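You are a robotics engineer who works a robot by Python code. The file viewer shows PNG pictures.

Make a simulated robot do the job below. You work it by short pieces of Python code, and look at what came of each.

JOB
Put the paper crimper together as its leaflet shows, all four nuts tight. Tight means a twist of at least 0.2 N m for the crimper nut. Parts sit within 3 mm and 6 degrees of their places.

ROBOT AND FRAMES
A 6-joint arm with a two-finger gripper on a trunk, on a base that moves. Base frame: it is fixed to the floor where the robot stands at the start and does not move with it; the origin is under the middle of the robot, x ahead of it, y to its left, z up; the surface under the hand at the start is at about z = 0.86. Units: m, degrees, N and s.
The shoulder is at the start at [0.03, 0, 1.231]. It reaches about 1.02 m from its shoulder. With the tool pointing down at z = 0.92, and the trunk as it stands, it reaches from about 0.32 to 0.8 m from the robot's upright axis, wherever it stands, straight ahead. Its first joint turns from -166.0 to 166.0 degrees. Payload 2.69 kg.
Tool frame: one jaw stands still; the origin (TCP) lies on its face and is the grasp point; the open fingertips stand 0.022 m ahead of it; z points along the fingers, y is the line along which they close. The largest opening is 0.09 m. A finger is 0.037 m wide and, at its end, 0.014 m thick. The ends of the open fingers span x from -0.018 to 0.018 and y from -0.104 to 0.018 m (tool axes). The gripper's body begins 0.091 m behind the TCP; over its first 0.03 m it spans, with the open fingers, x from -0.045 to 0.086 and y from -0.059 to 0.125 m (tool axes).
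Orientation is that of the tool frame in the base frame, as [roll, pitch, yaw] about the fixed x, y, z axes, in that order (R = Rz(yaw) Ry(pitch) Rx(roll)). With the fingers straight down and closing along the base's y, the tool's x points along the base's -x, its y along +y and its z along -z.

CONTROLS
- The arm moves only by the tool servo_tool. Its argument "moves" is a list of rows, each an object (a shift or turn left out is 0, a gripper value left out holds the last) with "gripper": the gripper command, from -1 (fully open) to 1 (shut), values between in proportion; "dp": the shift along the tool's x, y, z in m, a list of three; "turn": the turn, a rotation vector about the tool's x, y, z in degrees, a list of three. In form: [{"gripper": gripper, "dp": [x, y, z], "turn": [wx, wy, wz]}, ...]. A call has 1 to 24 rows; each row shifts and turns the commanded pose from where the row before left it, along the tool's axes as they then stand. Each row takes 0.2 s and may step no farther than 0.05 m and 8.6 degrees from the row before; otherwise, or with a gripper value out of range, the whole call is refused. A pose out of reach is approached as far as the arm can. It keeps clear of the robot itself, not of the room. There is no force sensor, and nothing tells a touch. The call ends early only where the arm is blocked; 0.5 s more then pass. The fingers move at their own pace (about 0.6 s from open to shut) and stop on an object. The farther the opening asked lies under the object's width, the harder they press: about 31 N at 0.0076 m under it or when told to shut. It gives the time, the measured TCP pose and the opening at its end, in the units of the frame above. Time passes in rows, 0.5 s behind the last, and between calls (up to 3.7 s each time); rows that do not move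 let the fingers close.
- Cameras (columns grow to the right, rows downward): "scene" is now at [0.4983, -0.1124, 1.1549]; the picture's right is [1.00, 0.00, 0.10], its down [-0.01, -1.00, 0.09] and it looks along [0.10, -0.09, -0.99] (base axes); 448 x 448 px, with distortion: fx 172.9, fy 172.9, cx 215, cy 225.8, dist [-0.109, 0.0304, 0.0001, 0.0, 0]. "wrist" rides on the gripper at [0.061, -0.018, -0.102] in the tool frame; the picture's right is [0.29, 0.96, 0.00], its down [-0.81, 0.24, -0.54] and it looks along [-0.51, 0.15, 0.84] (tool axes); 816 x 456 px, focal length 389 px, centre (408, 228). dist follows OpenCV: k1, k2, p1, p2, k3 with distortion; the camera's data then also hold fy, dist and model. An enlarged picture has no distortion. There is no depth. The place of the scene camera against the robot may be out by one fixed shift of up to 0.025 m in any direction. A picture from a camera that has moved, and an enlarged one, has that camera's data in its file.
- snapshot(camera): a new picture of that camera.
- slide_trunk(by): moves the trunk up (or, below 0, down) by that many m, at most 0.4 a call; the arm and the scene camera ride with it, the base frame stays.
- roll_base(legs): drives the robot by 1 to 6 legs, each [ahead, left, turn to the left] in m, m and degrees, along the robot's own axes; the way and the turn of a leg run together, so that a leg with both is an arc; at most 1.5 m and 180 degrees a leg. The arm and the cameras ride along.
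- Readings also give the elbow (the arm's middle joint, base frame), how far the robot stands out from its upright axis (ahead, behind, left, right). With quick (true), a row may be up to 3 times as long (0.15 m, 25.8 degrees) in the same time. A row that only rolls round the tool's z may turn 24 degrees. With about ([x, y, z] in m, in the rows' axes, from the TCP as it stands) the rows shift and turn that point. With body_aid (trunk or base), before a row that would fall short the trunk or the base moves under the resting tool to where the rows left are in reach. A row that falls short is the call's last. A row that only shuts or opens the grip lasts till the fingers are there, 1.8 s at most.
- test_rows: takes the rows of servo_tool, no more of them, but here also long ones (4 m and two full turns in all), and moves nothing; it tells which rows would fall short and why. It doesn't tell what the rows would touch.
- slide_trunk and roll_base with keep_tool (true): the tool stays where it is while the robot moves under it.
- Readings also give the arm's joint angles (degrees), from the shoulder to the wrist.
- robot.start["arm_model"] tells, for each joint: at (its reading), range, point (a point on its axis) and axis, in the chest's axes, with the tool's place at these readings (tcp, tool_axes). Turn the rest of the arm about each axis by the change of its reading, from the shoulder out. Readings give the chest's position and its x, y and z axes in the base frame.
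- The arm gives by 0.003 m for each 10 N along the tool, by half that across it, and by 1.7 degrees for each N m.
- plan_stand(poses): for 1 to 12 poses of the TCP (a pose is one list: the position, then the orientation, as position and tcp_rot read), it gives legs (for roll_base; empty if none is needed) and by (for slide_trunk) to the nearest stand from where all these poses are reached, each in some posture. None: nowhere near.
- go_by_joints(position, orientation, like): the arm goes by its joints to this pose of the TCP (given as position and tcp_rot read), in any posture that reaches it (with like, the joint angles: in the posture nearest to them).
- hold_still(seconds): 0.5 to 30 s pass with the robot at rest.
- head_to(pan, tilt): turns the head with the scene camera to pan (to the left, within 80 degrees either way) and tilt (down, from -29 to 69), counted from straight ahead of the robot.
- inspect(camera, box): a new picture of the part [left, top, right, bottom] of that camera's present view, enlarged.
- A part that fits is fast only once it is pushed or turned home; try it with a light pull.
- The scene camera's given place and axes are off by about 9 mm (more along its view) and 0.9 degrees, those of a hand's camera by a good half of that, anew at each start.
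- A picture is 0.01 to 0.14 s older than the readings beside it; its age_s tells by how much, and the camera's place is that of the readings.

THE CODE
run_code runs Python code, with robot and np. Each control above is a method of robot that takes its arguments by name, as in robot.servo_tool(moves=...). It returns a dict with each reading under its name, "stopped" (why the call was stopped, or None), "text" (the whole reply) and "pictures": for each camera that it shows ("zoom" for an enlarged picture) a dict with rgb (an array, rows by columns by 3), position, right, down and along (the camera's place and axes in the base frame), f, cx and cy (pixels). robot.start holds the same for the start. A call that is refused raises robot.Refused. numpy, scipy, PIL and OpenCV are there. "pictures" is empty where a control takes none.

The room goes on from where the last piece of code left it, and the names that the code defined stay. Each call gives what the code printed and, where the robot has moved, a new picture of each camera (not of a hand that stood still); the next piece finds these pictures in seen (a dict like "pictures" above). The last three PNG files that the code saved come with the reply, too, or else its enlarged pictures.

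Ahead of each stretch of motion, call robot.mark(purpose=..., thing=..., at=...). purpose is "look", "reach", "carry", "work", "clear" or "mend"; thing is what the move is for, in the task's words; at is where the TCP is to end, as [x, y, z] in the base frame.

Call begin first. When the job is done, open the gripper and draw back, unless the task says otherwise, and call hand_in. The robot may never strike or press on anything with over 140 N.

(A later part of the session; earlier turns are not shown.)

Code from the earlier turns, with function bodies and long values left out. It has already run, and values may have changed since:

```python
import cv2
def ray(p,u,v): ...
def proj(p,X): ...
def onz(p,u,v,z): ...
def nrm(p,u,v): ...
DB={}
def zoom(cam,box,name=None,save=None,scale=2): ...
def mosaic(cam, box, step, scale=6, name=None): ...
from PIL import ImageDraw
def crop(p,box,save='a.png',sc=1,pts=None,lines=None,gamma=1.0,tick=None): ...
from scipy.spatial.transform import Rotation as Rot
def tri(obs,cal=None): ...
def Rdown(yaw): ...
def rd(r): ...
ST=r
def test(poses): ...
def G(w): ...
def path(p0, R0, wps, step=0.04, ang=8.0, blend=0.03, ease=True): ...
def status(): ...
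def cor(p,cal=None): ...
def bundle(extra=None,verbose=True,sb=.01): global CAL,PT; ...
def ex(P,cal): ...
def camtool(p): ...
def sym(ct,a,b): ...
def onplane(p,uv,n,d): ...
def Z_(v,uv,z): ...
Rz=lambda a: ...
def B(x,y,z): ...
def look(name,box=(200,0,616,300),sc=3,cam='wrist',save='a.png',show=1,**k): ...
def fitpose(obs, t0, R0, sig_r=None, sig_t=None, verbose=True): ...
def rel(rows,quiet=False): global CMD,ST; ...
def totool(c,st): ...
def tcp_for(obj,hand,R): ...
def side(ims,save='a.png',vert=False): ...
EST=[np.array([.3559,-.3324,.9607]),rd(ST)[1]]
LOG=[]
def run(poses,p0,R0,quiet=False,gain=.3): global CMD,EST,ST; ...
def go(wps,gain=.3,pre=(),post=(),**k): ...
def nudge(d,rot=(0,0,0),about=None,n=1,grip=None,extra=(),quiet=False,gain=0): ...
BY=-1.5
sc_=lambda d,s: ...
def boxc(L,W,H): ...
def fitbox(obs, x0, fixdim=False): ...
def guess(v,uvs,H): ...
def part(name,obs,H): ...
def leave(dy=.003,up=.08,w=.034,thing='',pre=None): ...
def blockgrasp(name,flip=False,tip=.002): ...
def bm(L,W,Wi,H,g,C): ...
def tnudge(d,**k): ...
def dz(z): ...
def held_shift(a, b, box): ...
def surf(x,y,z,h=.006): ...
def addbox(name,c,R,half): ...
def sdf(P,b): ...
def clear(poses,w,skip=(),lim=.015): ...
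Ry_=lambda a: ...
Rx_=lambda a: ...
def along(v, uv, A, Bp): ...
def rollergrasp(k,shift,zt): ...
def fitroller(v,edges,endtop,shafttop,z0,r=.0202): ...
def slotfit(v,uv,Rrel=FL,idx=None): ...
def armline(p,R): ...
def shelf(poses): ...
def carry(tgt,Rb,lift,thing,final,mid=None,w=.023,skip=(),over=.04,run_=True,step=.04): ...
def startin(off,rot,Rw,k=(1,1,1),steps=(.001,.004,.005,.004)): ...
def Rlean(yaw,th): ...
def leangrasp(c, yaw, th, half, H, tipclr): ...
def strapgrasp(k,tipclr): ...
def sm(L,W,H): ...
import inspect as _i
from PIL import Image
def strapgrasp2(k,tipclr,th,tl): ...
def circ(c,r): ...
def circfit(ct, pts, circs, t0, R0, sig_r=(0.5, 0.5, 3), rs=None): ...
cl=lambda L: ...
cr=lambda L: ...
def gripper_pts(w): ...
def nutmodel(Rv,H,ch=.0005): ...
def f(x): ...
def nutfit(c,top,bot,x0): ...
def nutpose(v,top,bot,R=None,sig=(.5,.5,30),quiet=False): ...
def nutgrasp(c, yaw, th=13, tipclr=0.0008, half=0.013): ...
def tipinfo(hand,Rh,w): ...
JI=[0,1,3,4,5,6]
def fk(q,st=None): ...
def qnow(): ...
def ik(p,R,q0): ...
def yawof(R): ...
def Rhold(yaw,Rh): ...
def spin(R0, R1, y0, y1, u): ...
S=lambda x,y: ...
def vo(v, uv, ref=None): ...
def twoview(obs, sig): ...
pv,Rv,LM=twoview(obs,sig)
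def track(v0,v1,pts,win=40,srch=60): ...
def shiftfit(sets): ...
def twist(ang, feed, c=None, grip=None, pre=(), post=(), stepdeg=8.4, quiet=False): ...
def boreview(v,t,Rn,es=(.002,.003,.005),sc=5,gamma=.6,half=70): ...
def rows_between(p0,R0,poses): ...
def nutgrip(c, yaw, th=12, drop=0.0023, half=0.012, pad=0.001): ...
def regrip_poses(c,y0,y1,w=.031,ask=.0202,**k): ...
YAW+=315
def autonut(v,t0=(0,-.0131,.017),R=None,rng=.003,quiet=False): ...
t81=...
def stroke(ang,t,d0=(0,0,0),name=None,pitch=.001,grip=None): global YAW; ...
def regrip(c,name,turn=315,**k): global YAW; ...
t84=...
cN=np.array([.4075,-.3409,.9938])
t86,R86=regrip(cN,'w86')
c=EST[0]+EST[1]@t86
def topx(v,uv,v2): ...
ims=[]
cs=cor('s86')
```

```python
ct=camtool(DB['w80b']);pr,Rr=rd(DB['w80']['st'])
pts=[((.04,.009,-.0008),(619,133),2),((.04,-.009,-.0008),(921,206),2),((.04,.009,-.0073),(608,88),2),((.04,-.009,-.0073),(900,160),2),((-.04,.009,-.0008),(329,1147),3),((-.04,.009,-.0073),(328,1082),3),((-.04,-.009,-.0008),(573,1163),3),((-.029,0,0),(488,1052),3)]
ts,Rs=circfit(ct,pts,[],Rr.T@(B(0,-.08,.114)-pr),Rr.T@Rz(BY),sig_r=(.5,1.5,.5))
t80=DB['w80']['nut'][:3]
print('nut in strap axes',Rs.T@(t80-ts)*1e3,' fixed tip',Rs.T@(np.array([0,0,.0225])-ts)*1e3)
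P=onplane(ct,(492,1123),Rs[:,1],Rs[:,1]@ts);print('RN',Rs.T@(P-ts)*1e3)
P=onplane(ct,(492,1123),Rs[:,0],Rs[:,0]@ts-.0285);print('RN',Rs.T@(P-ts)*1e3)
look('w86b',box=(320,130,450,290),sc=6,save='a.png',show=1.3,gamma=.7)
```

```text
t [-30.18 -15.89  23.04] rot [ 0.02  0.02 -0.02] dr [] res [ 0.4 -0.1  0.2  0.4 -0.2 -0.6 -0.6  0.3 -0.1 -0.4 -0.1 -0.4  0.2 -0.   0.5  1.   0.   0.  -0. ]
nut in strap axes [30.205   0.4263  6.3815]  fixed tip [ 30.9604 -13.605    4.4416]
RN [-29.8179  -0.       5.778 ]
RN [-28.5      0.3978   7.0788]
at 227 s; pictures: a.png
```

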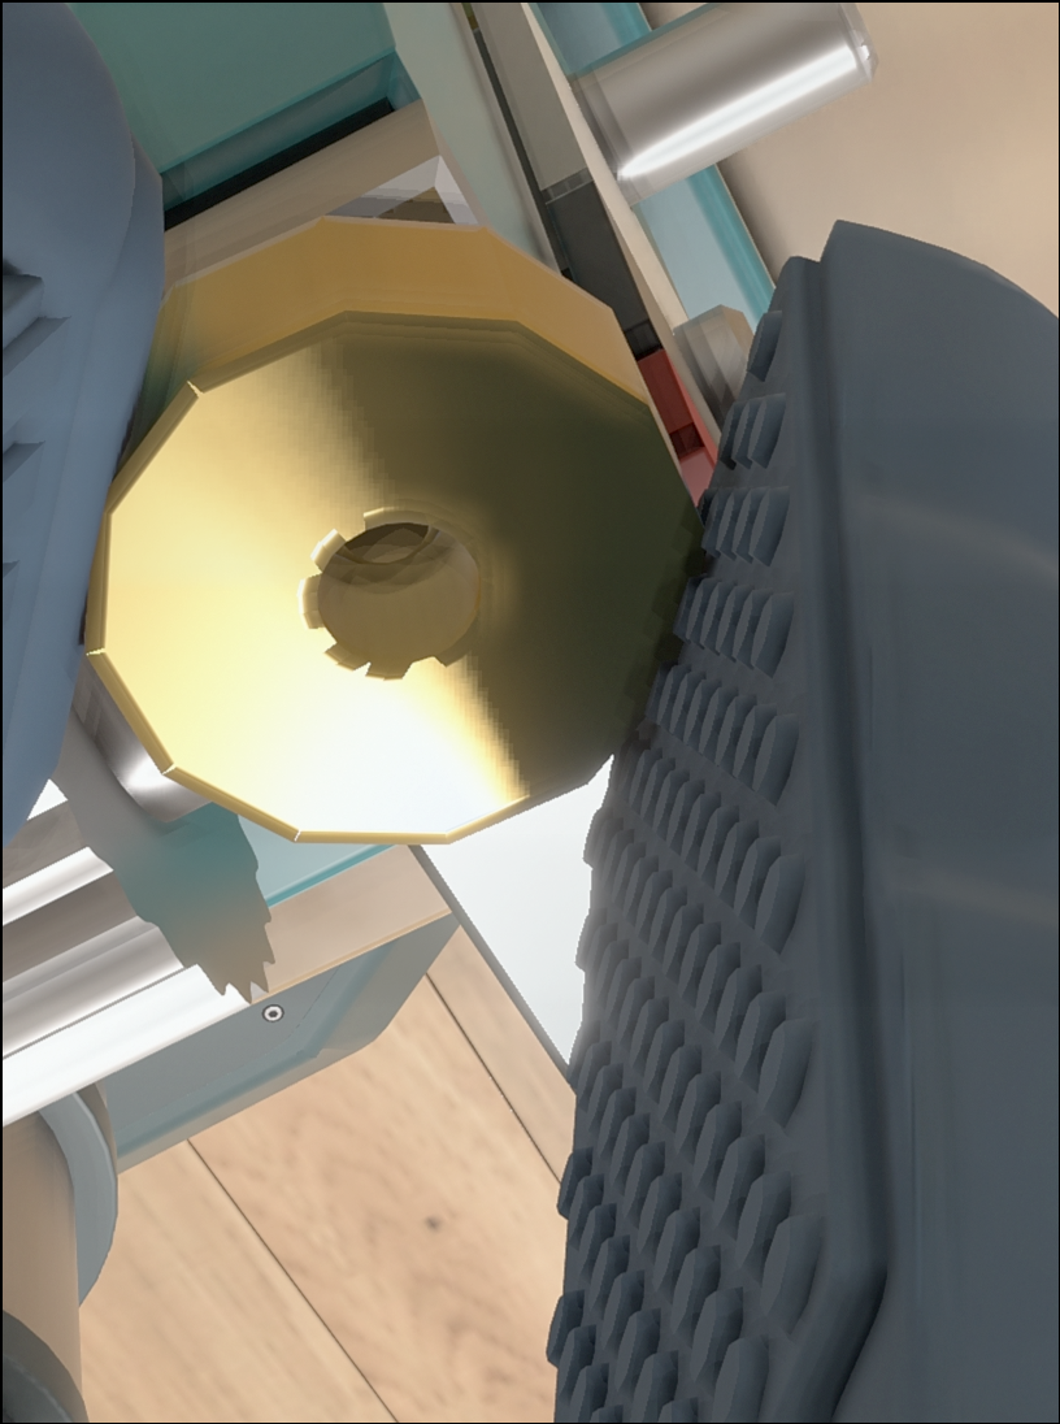

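```python
src=_i.getsource(regrip_poses).replace("(g+h2*.0003,Rg),(g+h2*.0003,Rg,G(ask))]","(g+h2*.0005,Rg),(g+h2*.0005,Rg),(g+h2*.0005,Rg,G(ask))]");exec(src);RGSRC=src
p,R=EST;hy=Rz(YAW)[:,1]
robot.mark(purpose='mend',thing='first nut',at=p.tolist())
run([(p+hy*.001,R,G(.028)),(p+hy*.001,R),(p+hy*.0002,R),(p+hy*.0002,R,G(.0202))],p,R,gain=0)
look('w86',box=(270,90,480,280),sc=5,save=None);t86,R86=autonut('w86')
c=EST[0]+EST[1]@t86;print(c)
if np.abs(c-cN).max()<.002 and ST['opening']<.0242:
    robot.mark(purpose='work',thing='first nut',at=nutgrip(cN,YAW-110)[0].tolist())
    t87,R87=stroke(-110,t86,(cN-c)*.6,'w87')
    side([DB['w86']['nutim'],DB['w87']['nutim']],'b.png')
```

```text
t 228.5 p [ 0.4024 -0.3482  1.0151] rot [168.0, -0.2, -43.1] open 0.0233 J [37.6, 35.3, 0.0, 111.1, -20.4, 36.2, -157.7]
  err mm [ 1.4 -0.4  2. ] deg [-0.14 -0.15 -0.18]
nut in tool [ -0.89 -12.86  19.44] yaw mod 30: world 10.1, against hand 23.2 by readings [ 0.4076 -0.3414  0.9934]
[ 0.4062 -0.341   0.9914]
at 228 s; pictures: scene, wrist, 1186_zoom.png, 1187_zoom.png, 1188_zoom.png
```

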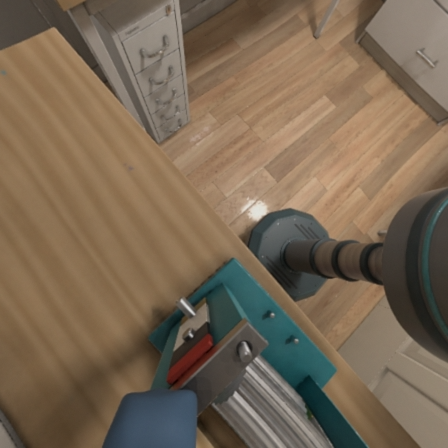

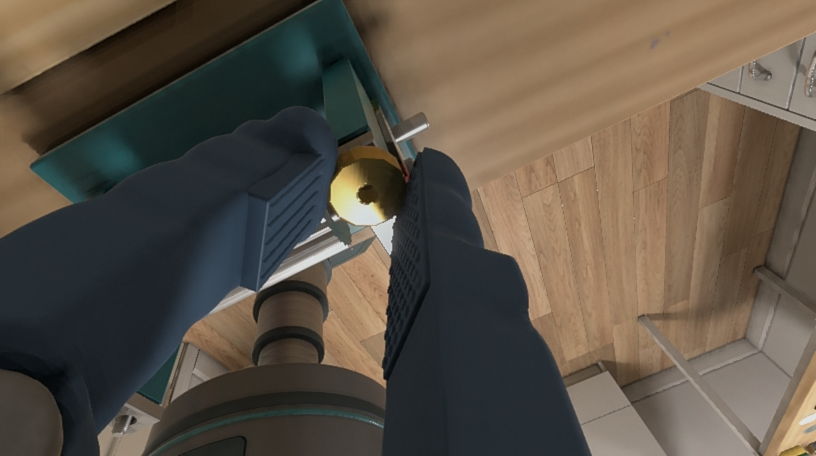

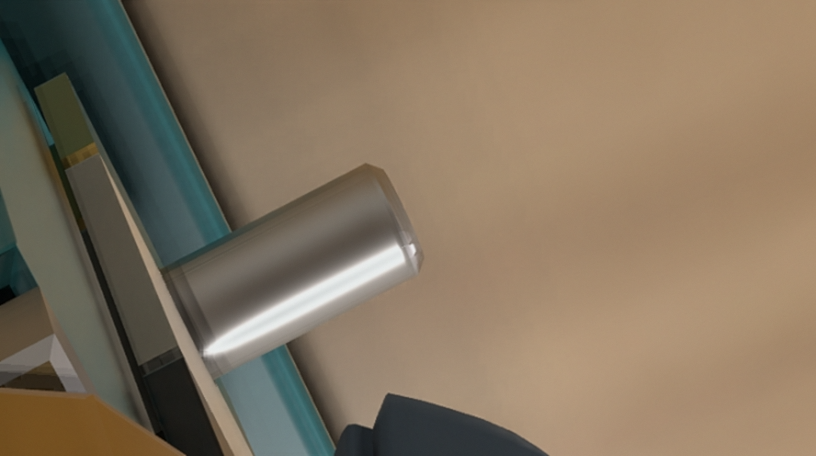

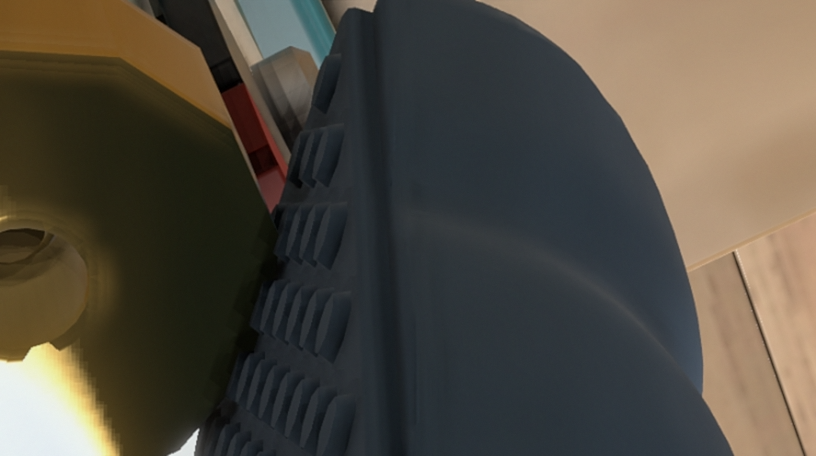

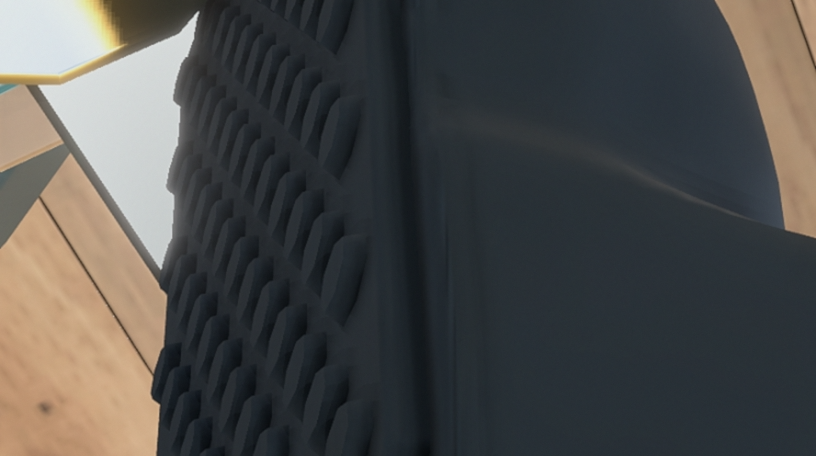

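```python
p,R=EST;c=p+R@t81;ang=-315;n=38
ps=[(c+Rz(ang*i/n)@(p-c)+[0,0,-.000875*i/n],Rz(ang*i/n)@R) for i in range(1,n+1)]
rows=rows_between(p,R,ps);print(rows[0],rows[20])
def integ(rows,p,R,nd=9,nt=9):
    for r in rows: p=p+R@np.round(r['dp'],nd);R=R@Rot.from_rotvec(np.radians(np.round(r['turn'],nt))).as_matrix()
    return p,R
for nd,nt in((9,9),(4,9),(4,1),(5,2),(3,1)): print(nd,nt,(integ(rows,p,R,nd,nt)[0]-ps[-1][0])*1e3)
print(ST['text'])
print([np.round(l[0][2]*1e3,1) for l in LOG[-14:]])
print([ (v,DB[v]['st']['chest position'],DB[v]['st']['trunk travel left (down, up)']) for v in('w78','w80','w81','w82','w83','w85','w86')])
```

```text
{'dp': [-0.0012671027798670112, -2.879051882693448e-05, 1.7421123691168393e-05], 'turn': [0.0, -1.7234784896735311, 8.108328795556542]} {'dp': [-0.0012671027798670169, -2.8790518826896596e-05, 1.7421123691176437e-05], 'turn': [0.0, -1.723478489673533, 8.108328795556554]}
9 9 [ 0. -0.  0.]
4 9 [0.2036 0.0759 0.875 ]
4 1 [0.2909 0.0808 0.8669]
5 2 [ 0.0075 -0.0082 -0.1063]
3 1 [-1.254   0.525   0.8688]
t: 228.5
position: [0.4024, -0.3482, 1.0151]
tcp_rot: [168.0, -0.2, -43.1]
opening: 0.0233
joint angles: [37.6, 35.3, 0.0, 111.1, -20.4, 36.2, -157.7]
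elbow: [0.2387, -0.164, 1.5405]
joints allow a turn about the tool's z of: [330.0, -10.0]
trunk travel left (down, up): [-0.3, 0.24]
robot x, y, heading: [-0.0026, -0.0008, -0.1]
stands out: [0.499, 0.27, 0.27, 0.445]
chest position: [0.0034, -0.0021, 1.231]
chest axes: [[1.0, 0.0001, -0.0029], [-0.0001, 1.0, 0.0014], [0.0029, -0.0014, 1.0]]
head pan, tilt: [-4.9, 5.0]
[np.float64(1.6), np.float64(0.4), np.float64(-0.2), np.float64(0.1), np.float64(1.1), np.float64(2.4), np.float64(0.1), np.float64(1.5), np.float64(0.0), np.float64(1.5), np.float64(1.0), np.float64(1.7), np.float64(2.3), np.float64(2.0)]
[('w78', [0.0023, -0.0021, 1.2308], [-0.3, 0.24]), ('w80', [0.0023, -0.0016, 1.2291], [-0.3, 0.24]), ('w81', [0.0026, -0.0011, 1.2291], [-0.3, 0.24]), ('w82', [0.0026, -0.0018, 1.2291], [-0.3, 0.24]), ('w83', [0.0037, -0.0023, 1.2312], [-0.3, 0.24]), ('w85', [0.0036, -0.0025, 1.231], [-0.3, 0.24]), ('w86', [0.0034, -0.0021, 1.231], [-0.3, 0.24])]
at 228 s; pictures: none, as the robot has not moved
```

```python
def rows_between(p0,R0,poses):
    rows=[];p,R=np.array(p0,float),R0;pn,Rn=p,R
    for q in poses:
        p1,R1=np.array(q[0],float),q[1]
        d0=np.linalg.norm(p1-pn);w0=np.degrees(Rot.from_matrix(Rn.T@R1).as_rotvec())
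        dp=np.round(R.T@(p1-p),4);w=np.round(np.degrees(Rot.from_matrix(R.T@R1).as_rotvec()),1)
        if d0<1e-7: dp*=0
        if np.linalg.norm(w0[:2])<1e-4 and d0<1e-7: w[:2]=0
        if np.linalg.norm(w0)<1e-4 and d0<1e-7: w*=0
        row=dict(dp=[float(v) for v in dp],turn=[float(v) for v in w])
        if len(q)>2 and q[2] is not None: row['gripper']=float(q[2])
        rows.append(row);p=p+R@dp;R=R@Rot.from_rotvec(np.radians(w)).as_matrix();pn,Rn=p1,R1
    return rows
EST=[EST[0]+[.0011,-.0003,.0023],EST[1]]
print(EST[0]+EST[1]@t86)
robot.mark(purpose='work',thing='first nut',at=nutgrip(cN,YAW-110)[0].tolist())
t87,R87=stroke(-110,t86,(0,0,-.0008),'w87')
side([DB['w86']['nutim'],DB['w87']['nutim']],'b.png')
```

```text
[ 0.4073 -0.3413  0.9937]
t 231.6 p [ 0.4032 -0.3331  1.0142] rot [168.2, 0.3, -152.8] open 0.0233 J [43.9, 38.5, 0.0, 104.1, 5.6, 48.3, -75.2]
  err mm [ 0.6  1.  -0.1] deg [-0.04 -0.36  0.12]
nut in tool [ -1.34 -12.83  18.13] yaw mod 30: world 20.2, against hand 23.0 by readings [ 0.4085 -0.3403  0.9938]
by command [ 0.4078 -0.3413  0.9939]
at 232 s; pictures: scene, wrist, a.png, b.png
```

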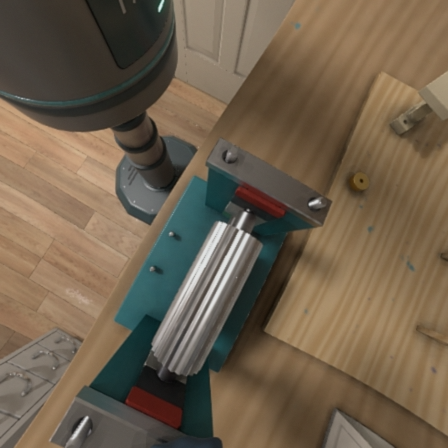

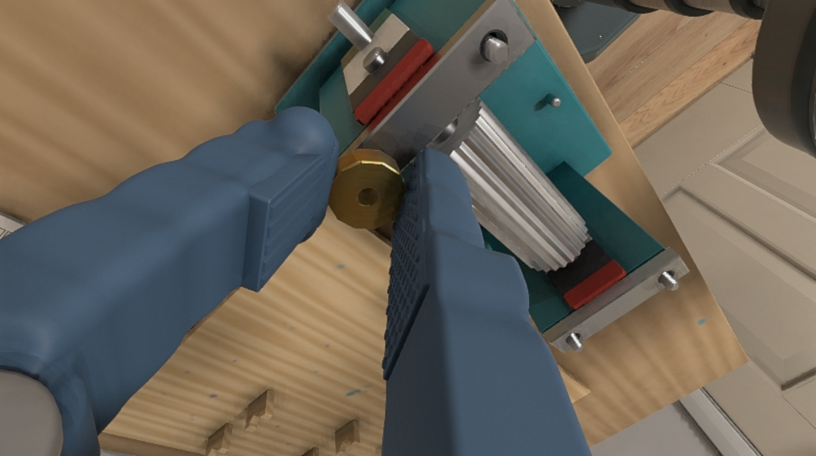

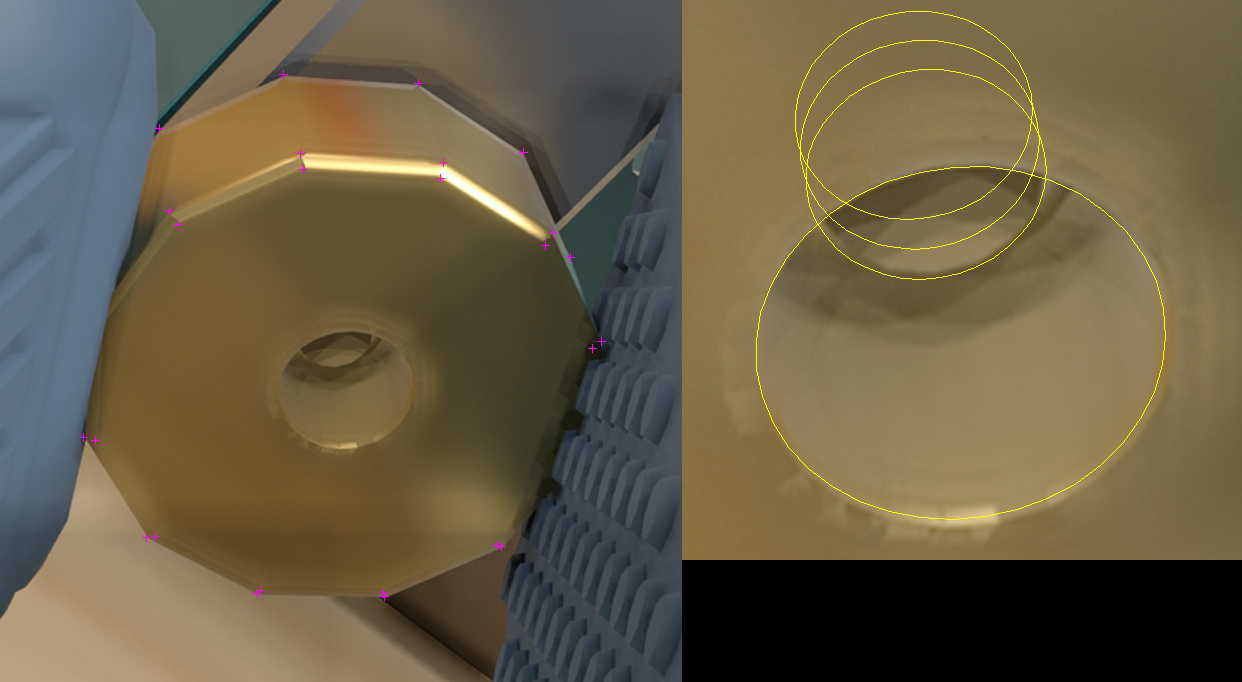

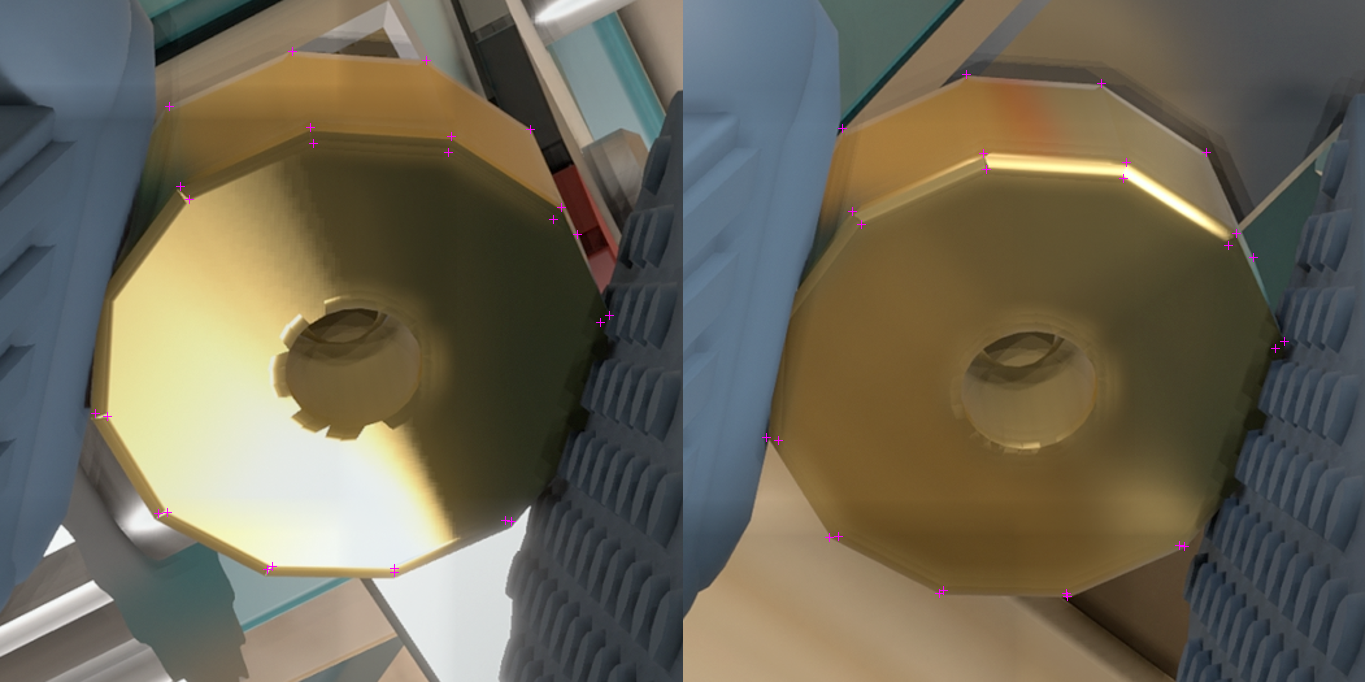

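```python
def strip(v,world=False):
    d=DB[v];x=d['nut'];R=rd(d['st'])[1];ct=camtool(d);y=0 if world else yawof(R)
    A,Rr=np.meshgrid(np.radians(np.arange(0,360,.25)+y),np.linspace(.0030,.0046,60))
    P=np.stack([Rr*np.cos(A),Rr*np.sin(A),0*A+.0098],-1).reshape(-1,3)@R+x[:3]
    uv=proj(ct,P).reshape(60,-1,2).astype(np.float32);s=cv2.remap(d['rgb'],uv[...,0],uv[...,1],cv2.INTER_CUBIC).astype(float).mean(2)
    s=np.log(s+5);s-=cv2.GaussianBlur(s,(0,0),25);sd=np.sqrt(cv2.GaussianBlur(s*s,(0,0),60))+.01
    im=Image.fromarray(np.clip(128+50*s/sd,0,255).astype(np.uint8)).convert('RGB');dr=ImageDraw.Draw(im);dr.text((2,2),v,fill=(255,255,0))
    for a_ in range(0,360,45): dr.line([a_*4,52,a_*4,60],fill=(255,0,0))
    return im
side([strip(v) for v in('w79','w80','w81','w82','w83','w84','w85','w86','w87')],'a.png',vert=True)
```

```text
at 232 s; pictures: a.png
```

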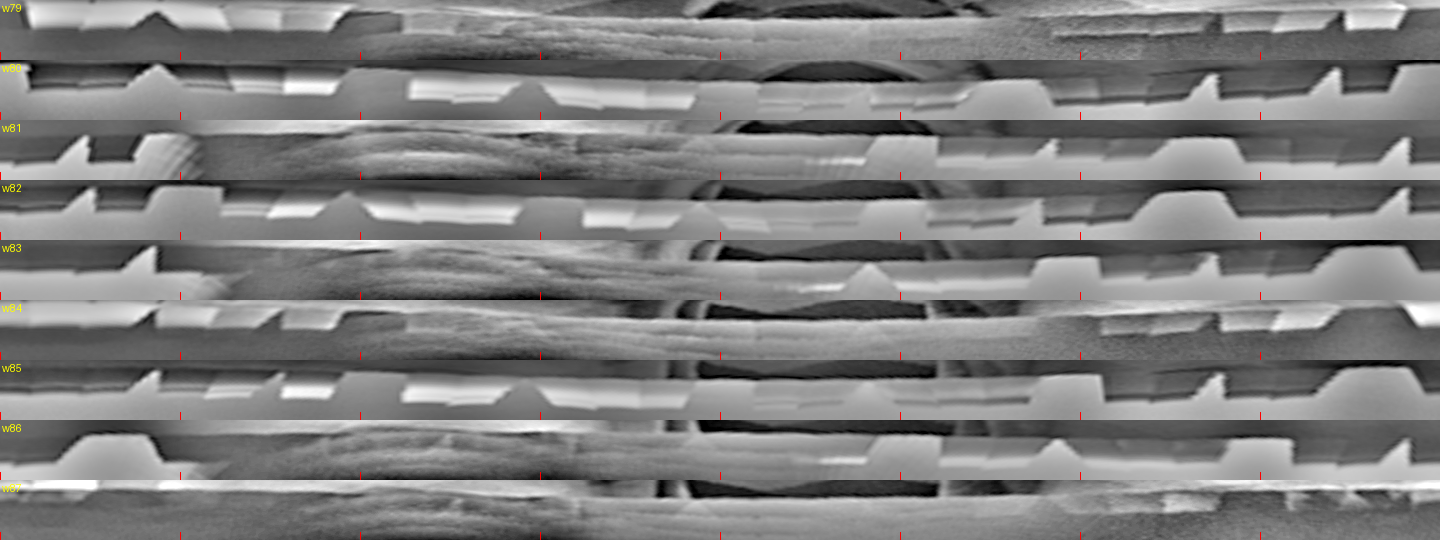

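```python
src=_i.getsource(strip).replace(".0030,.0046",".0026,.0045");exec(src)
robot.mark(purpose='work',thing='first nut',at=nutgrip(cN,YAW-100)[0].tolist())
t88,R88=stroke(-100,t87,(0,0,-.0002),'w88')
side([strip(v) for v in('w86','w87','w88')],'b.png',vert=True)
```

```text
t 234.5 p [ 0.4168 -0.3375  1.0142] rot [168.1, 0.5, 107.2] open 0.0233 J [46.1, 33.2, 0.0, 115.4, 23.6, 27.3, 6.1]
  err mm [ 1.  -0.1  0.4] deg [-0.51 -0.05  0.12]
nut in tool [ -1.39 -12.76  18.07] yaw mod 30: world 10.4, against hand 23.1 by readings [ 0.4089 -0.3416  0.9939]
by command [ 0.4079 -0.3413  0.9935]
at 234 s; pictures: scene, wrist, a.png, b.png
```

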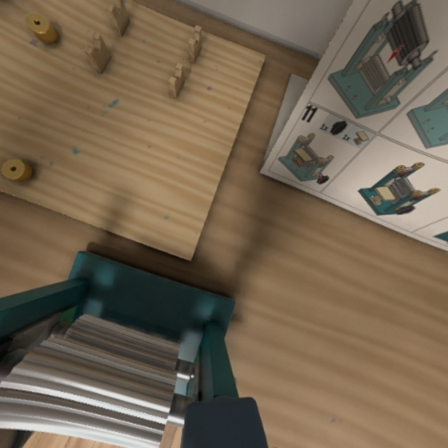

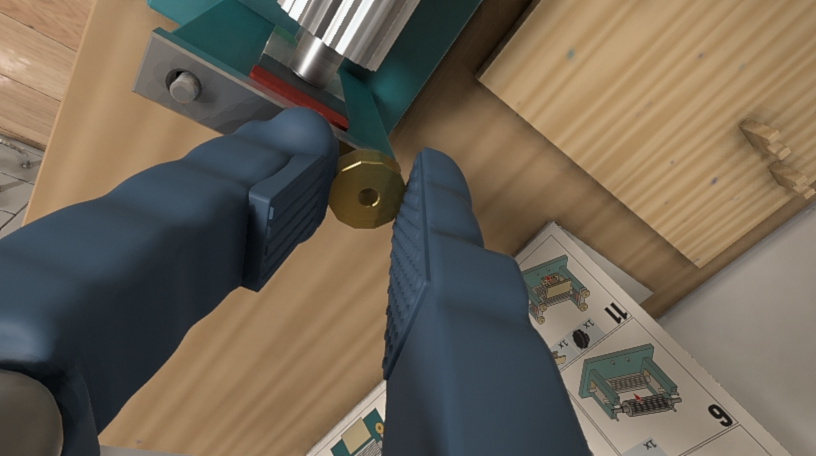

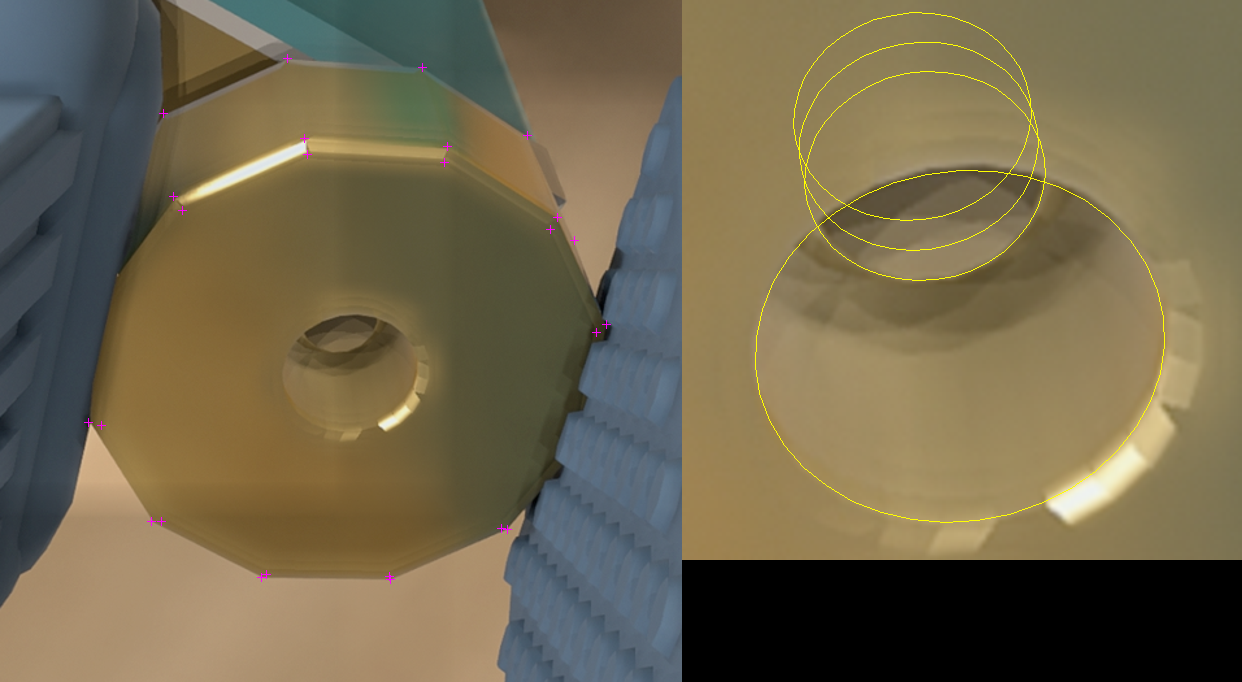

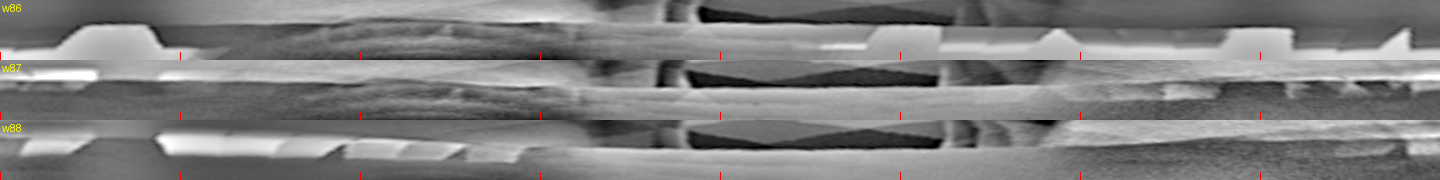

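```python
robot.mark(purpose='work',thing='first nut',at=nutgrip(cN,YAW-105)[0].tolist())
t89,R89=stroke(-105,t88,(0,0,0),'w89')
side([strip(v) for v in('w86','w88','w89')],'b.png',vert=True)
look('w89b',box=(270,120,430,330),sc=6,save='c.png',show=1)
```

```text
t 237.4 p [ 0.4094 -0.3498  1.0133] rot [168.0, 0.1, 1.9] open 0.0233 J [38.6, 32.8, 0.0, 116.3, -22.3, 24.5, 159.4]
  err mm [-0.2  0.2 -0.2] deg [-0.    0.1  -0.18]
nut in tool [ -1.56 -12.9   18.62] yaw mod 30: world 25.1, against hand 23.2 by readings [ 0.4075 -0.3411  0.9924]
by command [ 0.4077 -0.3413  0.9926]
at 238 s; pictures: scene, wrist, a.png, b.png, c.png
```

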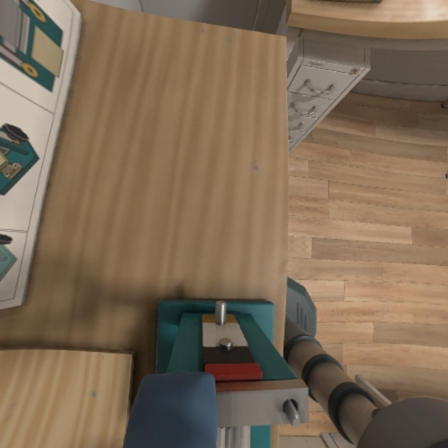

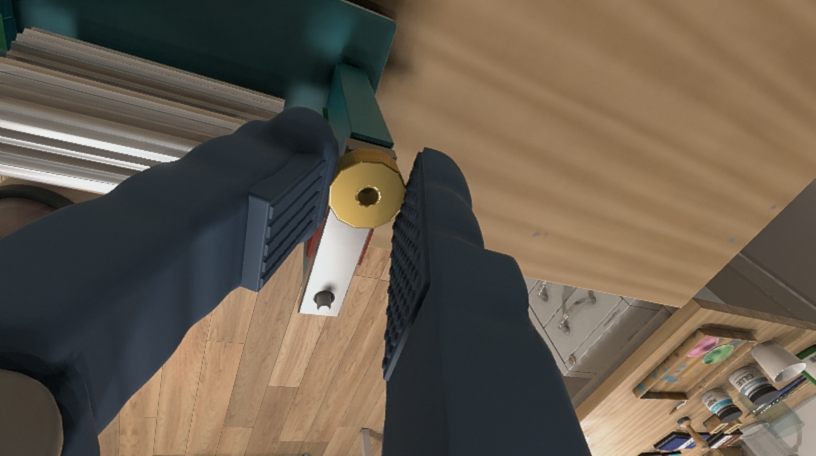

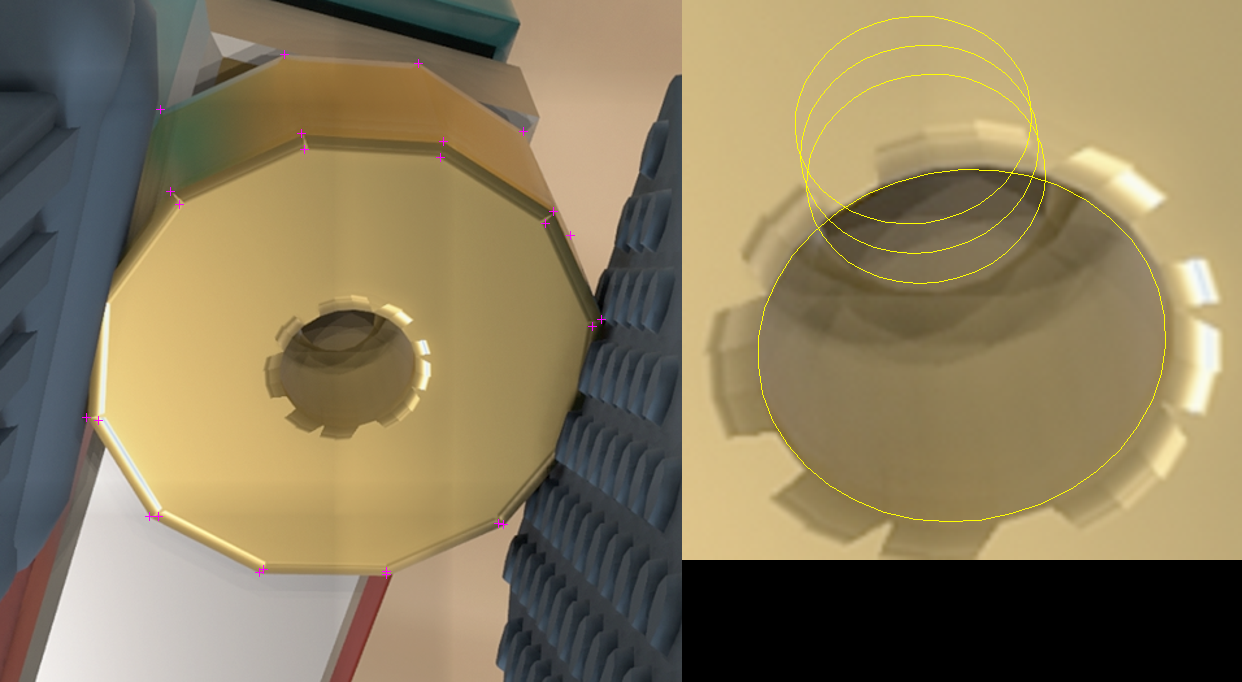

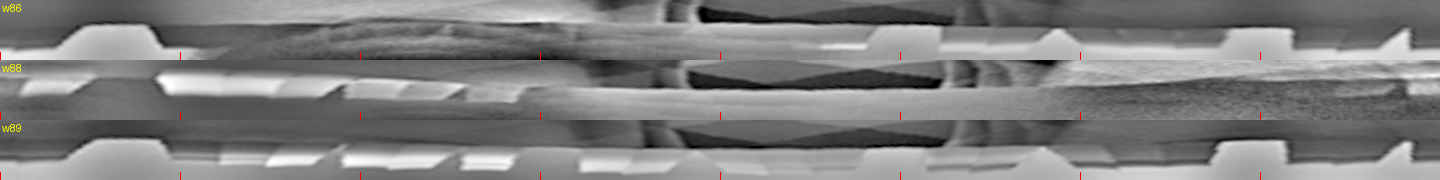

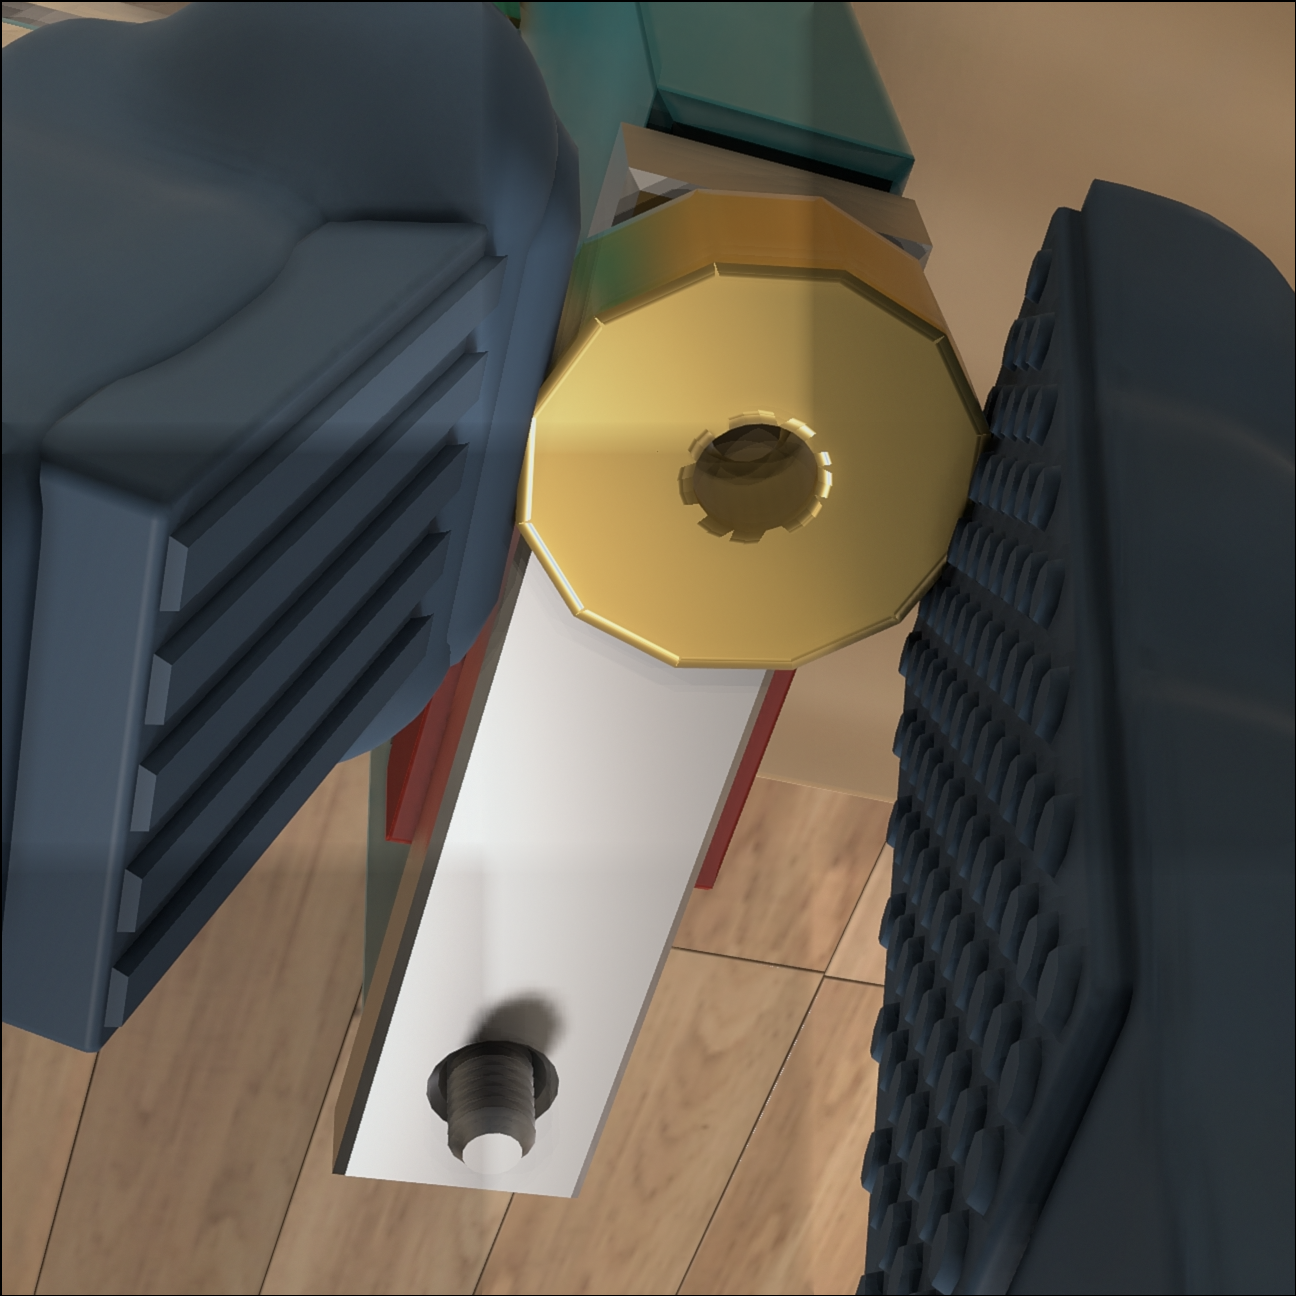

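```python
def strapgap(v,vn,uv,ftop):
    ct=camtool(DB[v]);pr,Rr=rd(DB[v]['st'])
    M=[(.04,.009,-.0008),(.04,-.009,-.0008),(.04,.009,-.0073),(.04,-.009,-.0073),(-.04,.009,-.0008),(-.04,.009,-.0073),(-.04,-.009,-.0008),(-.029,0,0)]
    ts,Rs=circfit(ct,[(m_,u_,2.5) for m_,u_ in zip(M,uv)],[],Rr.T@(B(0,-.08,.114)-pr),Rr.T@Rz(BY),sig_r=(.5,1.5,.5))
    print('nut in strap axes',Rs.T@(DB[vn]['nut'][:3]-ts)*1e3)
    for u_ in ftop: P=onplane(ct,u_,Rs[:,0],Rs[:,0]@ts+.041);print('frame corner',Rs.T@(P-ts)*1e3)
strapgap('w80b','w80',[(619,133),(921,206),(608,88),(900,160),(329,1147),(328,1082),(573,1163),(488,1052)],[(643,52),(898,119)])
strapgap('w89b','w89',[(629,167),(933,245),(622,122),(914,200),(332,1173),(333,1112),(578,1197),(492,1084)],[(661,89),(914,158)])
```

```text
t [-30.22 -15.89  23.13] rot [ 0.04 -0.05 -0.02] dr [] res [ 0.4 -0.2  0.   0.3 -0.1 -0.4 -0.6  0.2 -0.2 -0.5 -0.2 -0.4  0.1 -0.   0.5  1.2  0.1 -0.  -0. ]
nut in strap axes [30.2422  0.4599  6.5043]
frame corner [ 41.       6.6505 -11.7243]
frame corner [ 41.      -9.5615 -11.6286]
t [-31.68 -14.98  21.75] rot [ 0.18 -0.37 -0.14] dr [] res [ 0.4 -0.1 -0.3  0.3 -0.1 -0.2 -0.3 -0.2 -0.2  0.2  0.4 -1.5 -0.4  0.3  0.3  1.1  0.4 -0.2 -0.3]
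nut in strap axes [30.1262  0.3842  3.6486]
frame corner [ 41.       6.5978 -11.5139]
frame corner [ 41.      -9.4786 -11.6073]
at 238 s; pictures: none, as the robot has not moved
```

```python
cN=np.array([.4077,-.3412,.9929])
robot.mark(purpose='work',thing='first nut',at=nutgrip(cN,YAW+315)[0].tolist())
t90,R90=regrip(cN,'w90',drop=.002)
c=EST[0]+EST[1]@t90
look('s90',box=(130,280,290,448),sc=6,cam='scene',save=None)
if np.abs(c-cN).max()<.002 and ST['opening']<.0242:
    robot.mark(purpose='work',thing='first nut',at=nutgrip(cN,YAW-110)[0].tolist())
    t91,R91=stroke(-110,t90,(cN-c)*.5,'w91')
    side([DB['w90']['nutim'],DB['w91']['nutim']],'b.png')
    side([strip(v) for v in('w89','w90','w91')],'c.png',vert=True)
```

```text
t 243.2 p [ 0.4    -0.3461  1.0128] rot [168.2, 0.1, -43.2] open 0.0236 J [37.7, 35.6, 0.0, 111.1, -20.3, 36.2, -157.8]
  err mm [-1.3  2.   0.3] deg [ 0.21 -0.06 -0.28]
nut in tool [ -0.19 -12.89  17.57] yaw mod 30: world 25.4, against hand 8.6 by readings [ 0.406  -0.3394  0.993 ]
by command [ 0.4072 -0.3414  0.9926]
t 246.4 p [ 0.4043 -0.3335  1.0126] rot [168.1, 0.5, -153.0] open 0.0235 J [43.8, 38.8, 0.0, 104.1, 5.9, 48.2, -75.3]
  err mm [ 1.1 -0.1  0.3] deg [ 0.14 -0.49 -0.08]
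nut in tool [ -0.02 -12.87  16.05] yaw mod 30: world 5.0, against hand 7.9 by readings [ 0.4087 -0.3417  0.9942]
by command [ 0.4075 -0.3417  0.994 ]
at 246 s; pictures: scene, wrist, a.png, b.png, c.png
```

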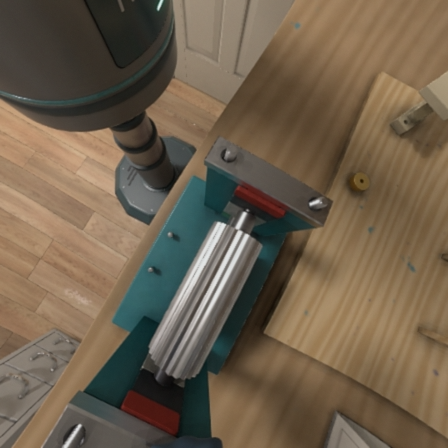

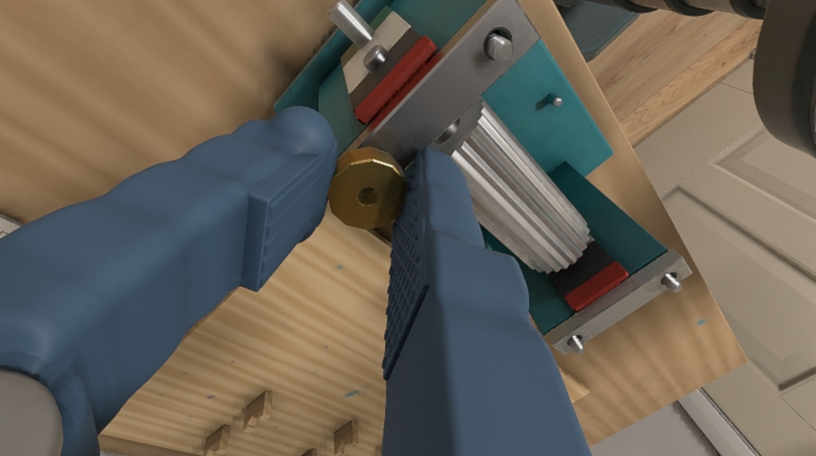

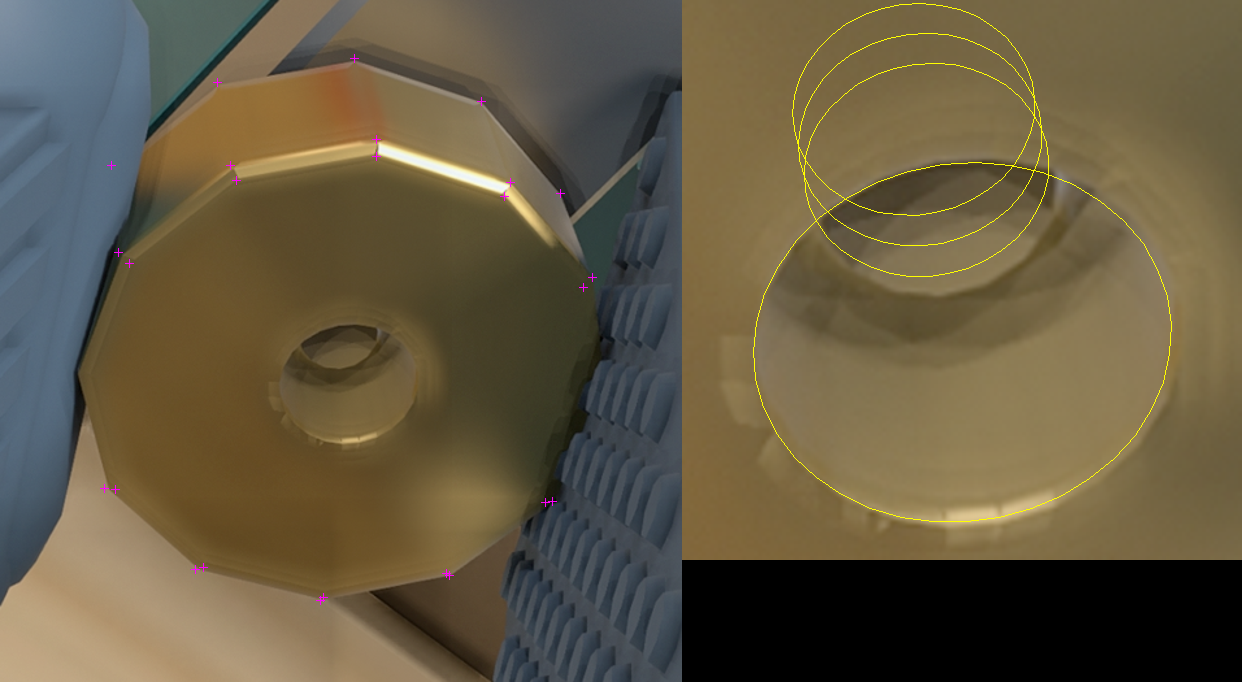

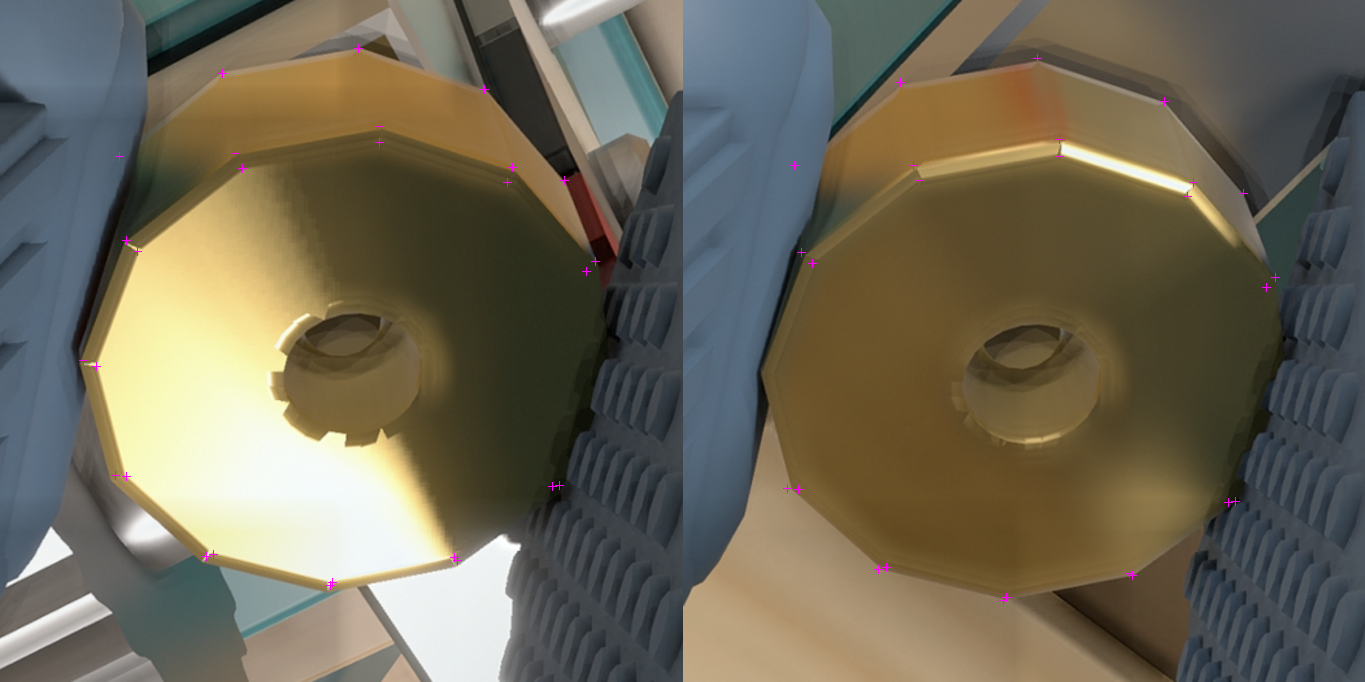

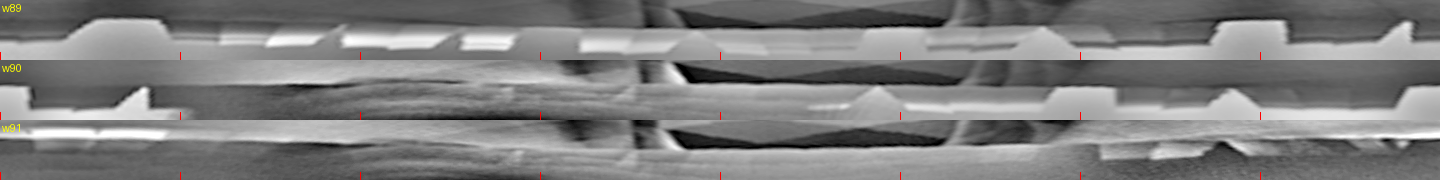

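```python
look('w91r',box=(400,0,560,110),sc=6,save='a.png',show=1.3)
side([crop('s86',[600,200,1000,620],None,1.5),crop('s90',[600,200,1000,620],None,1.5)],'b.png')
look('s91',box=(30,370,200,448),sc=6,cam='scene',save='c.png',show=1)
```

```text
at 246 s; pictures: a.png, b.png, c.png
```

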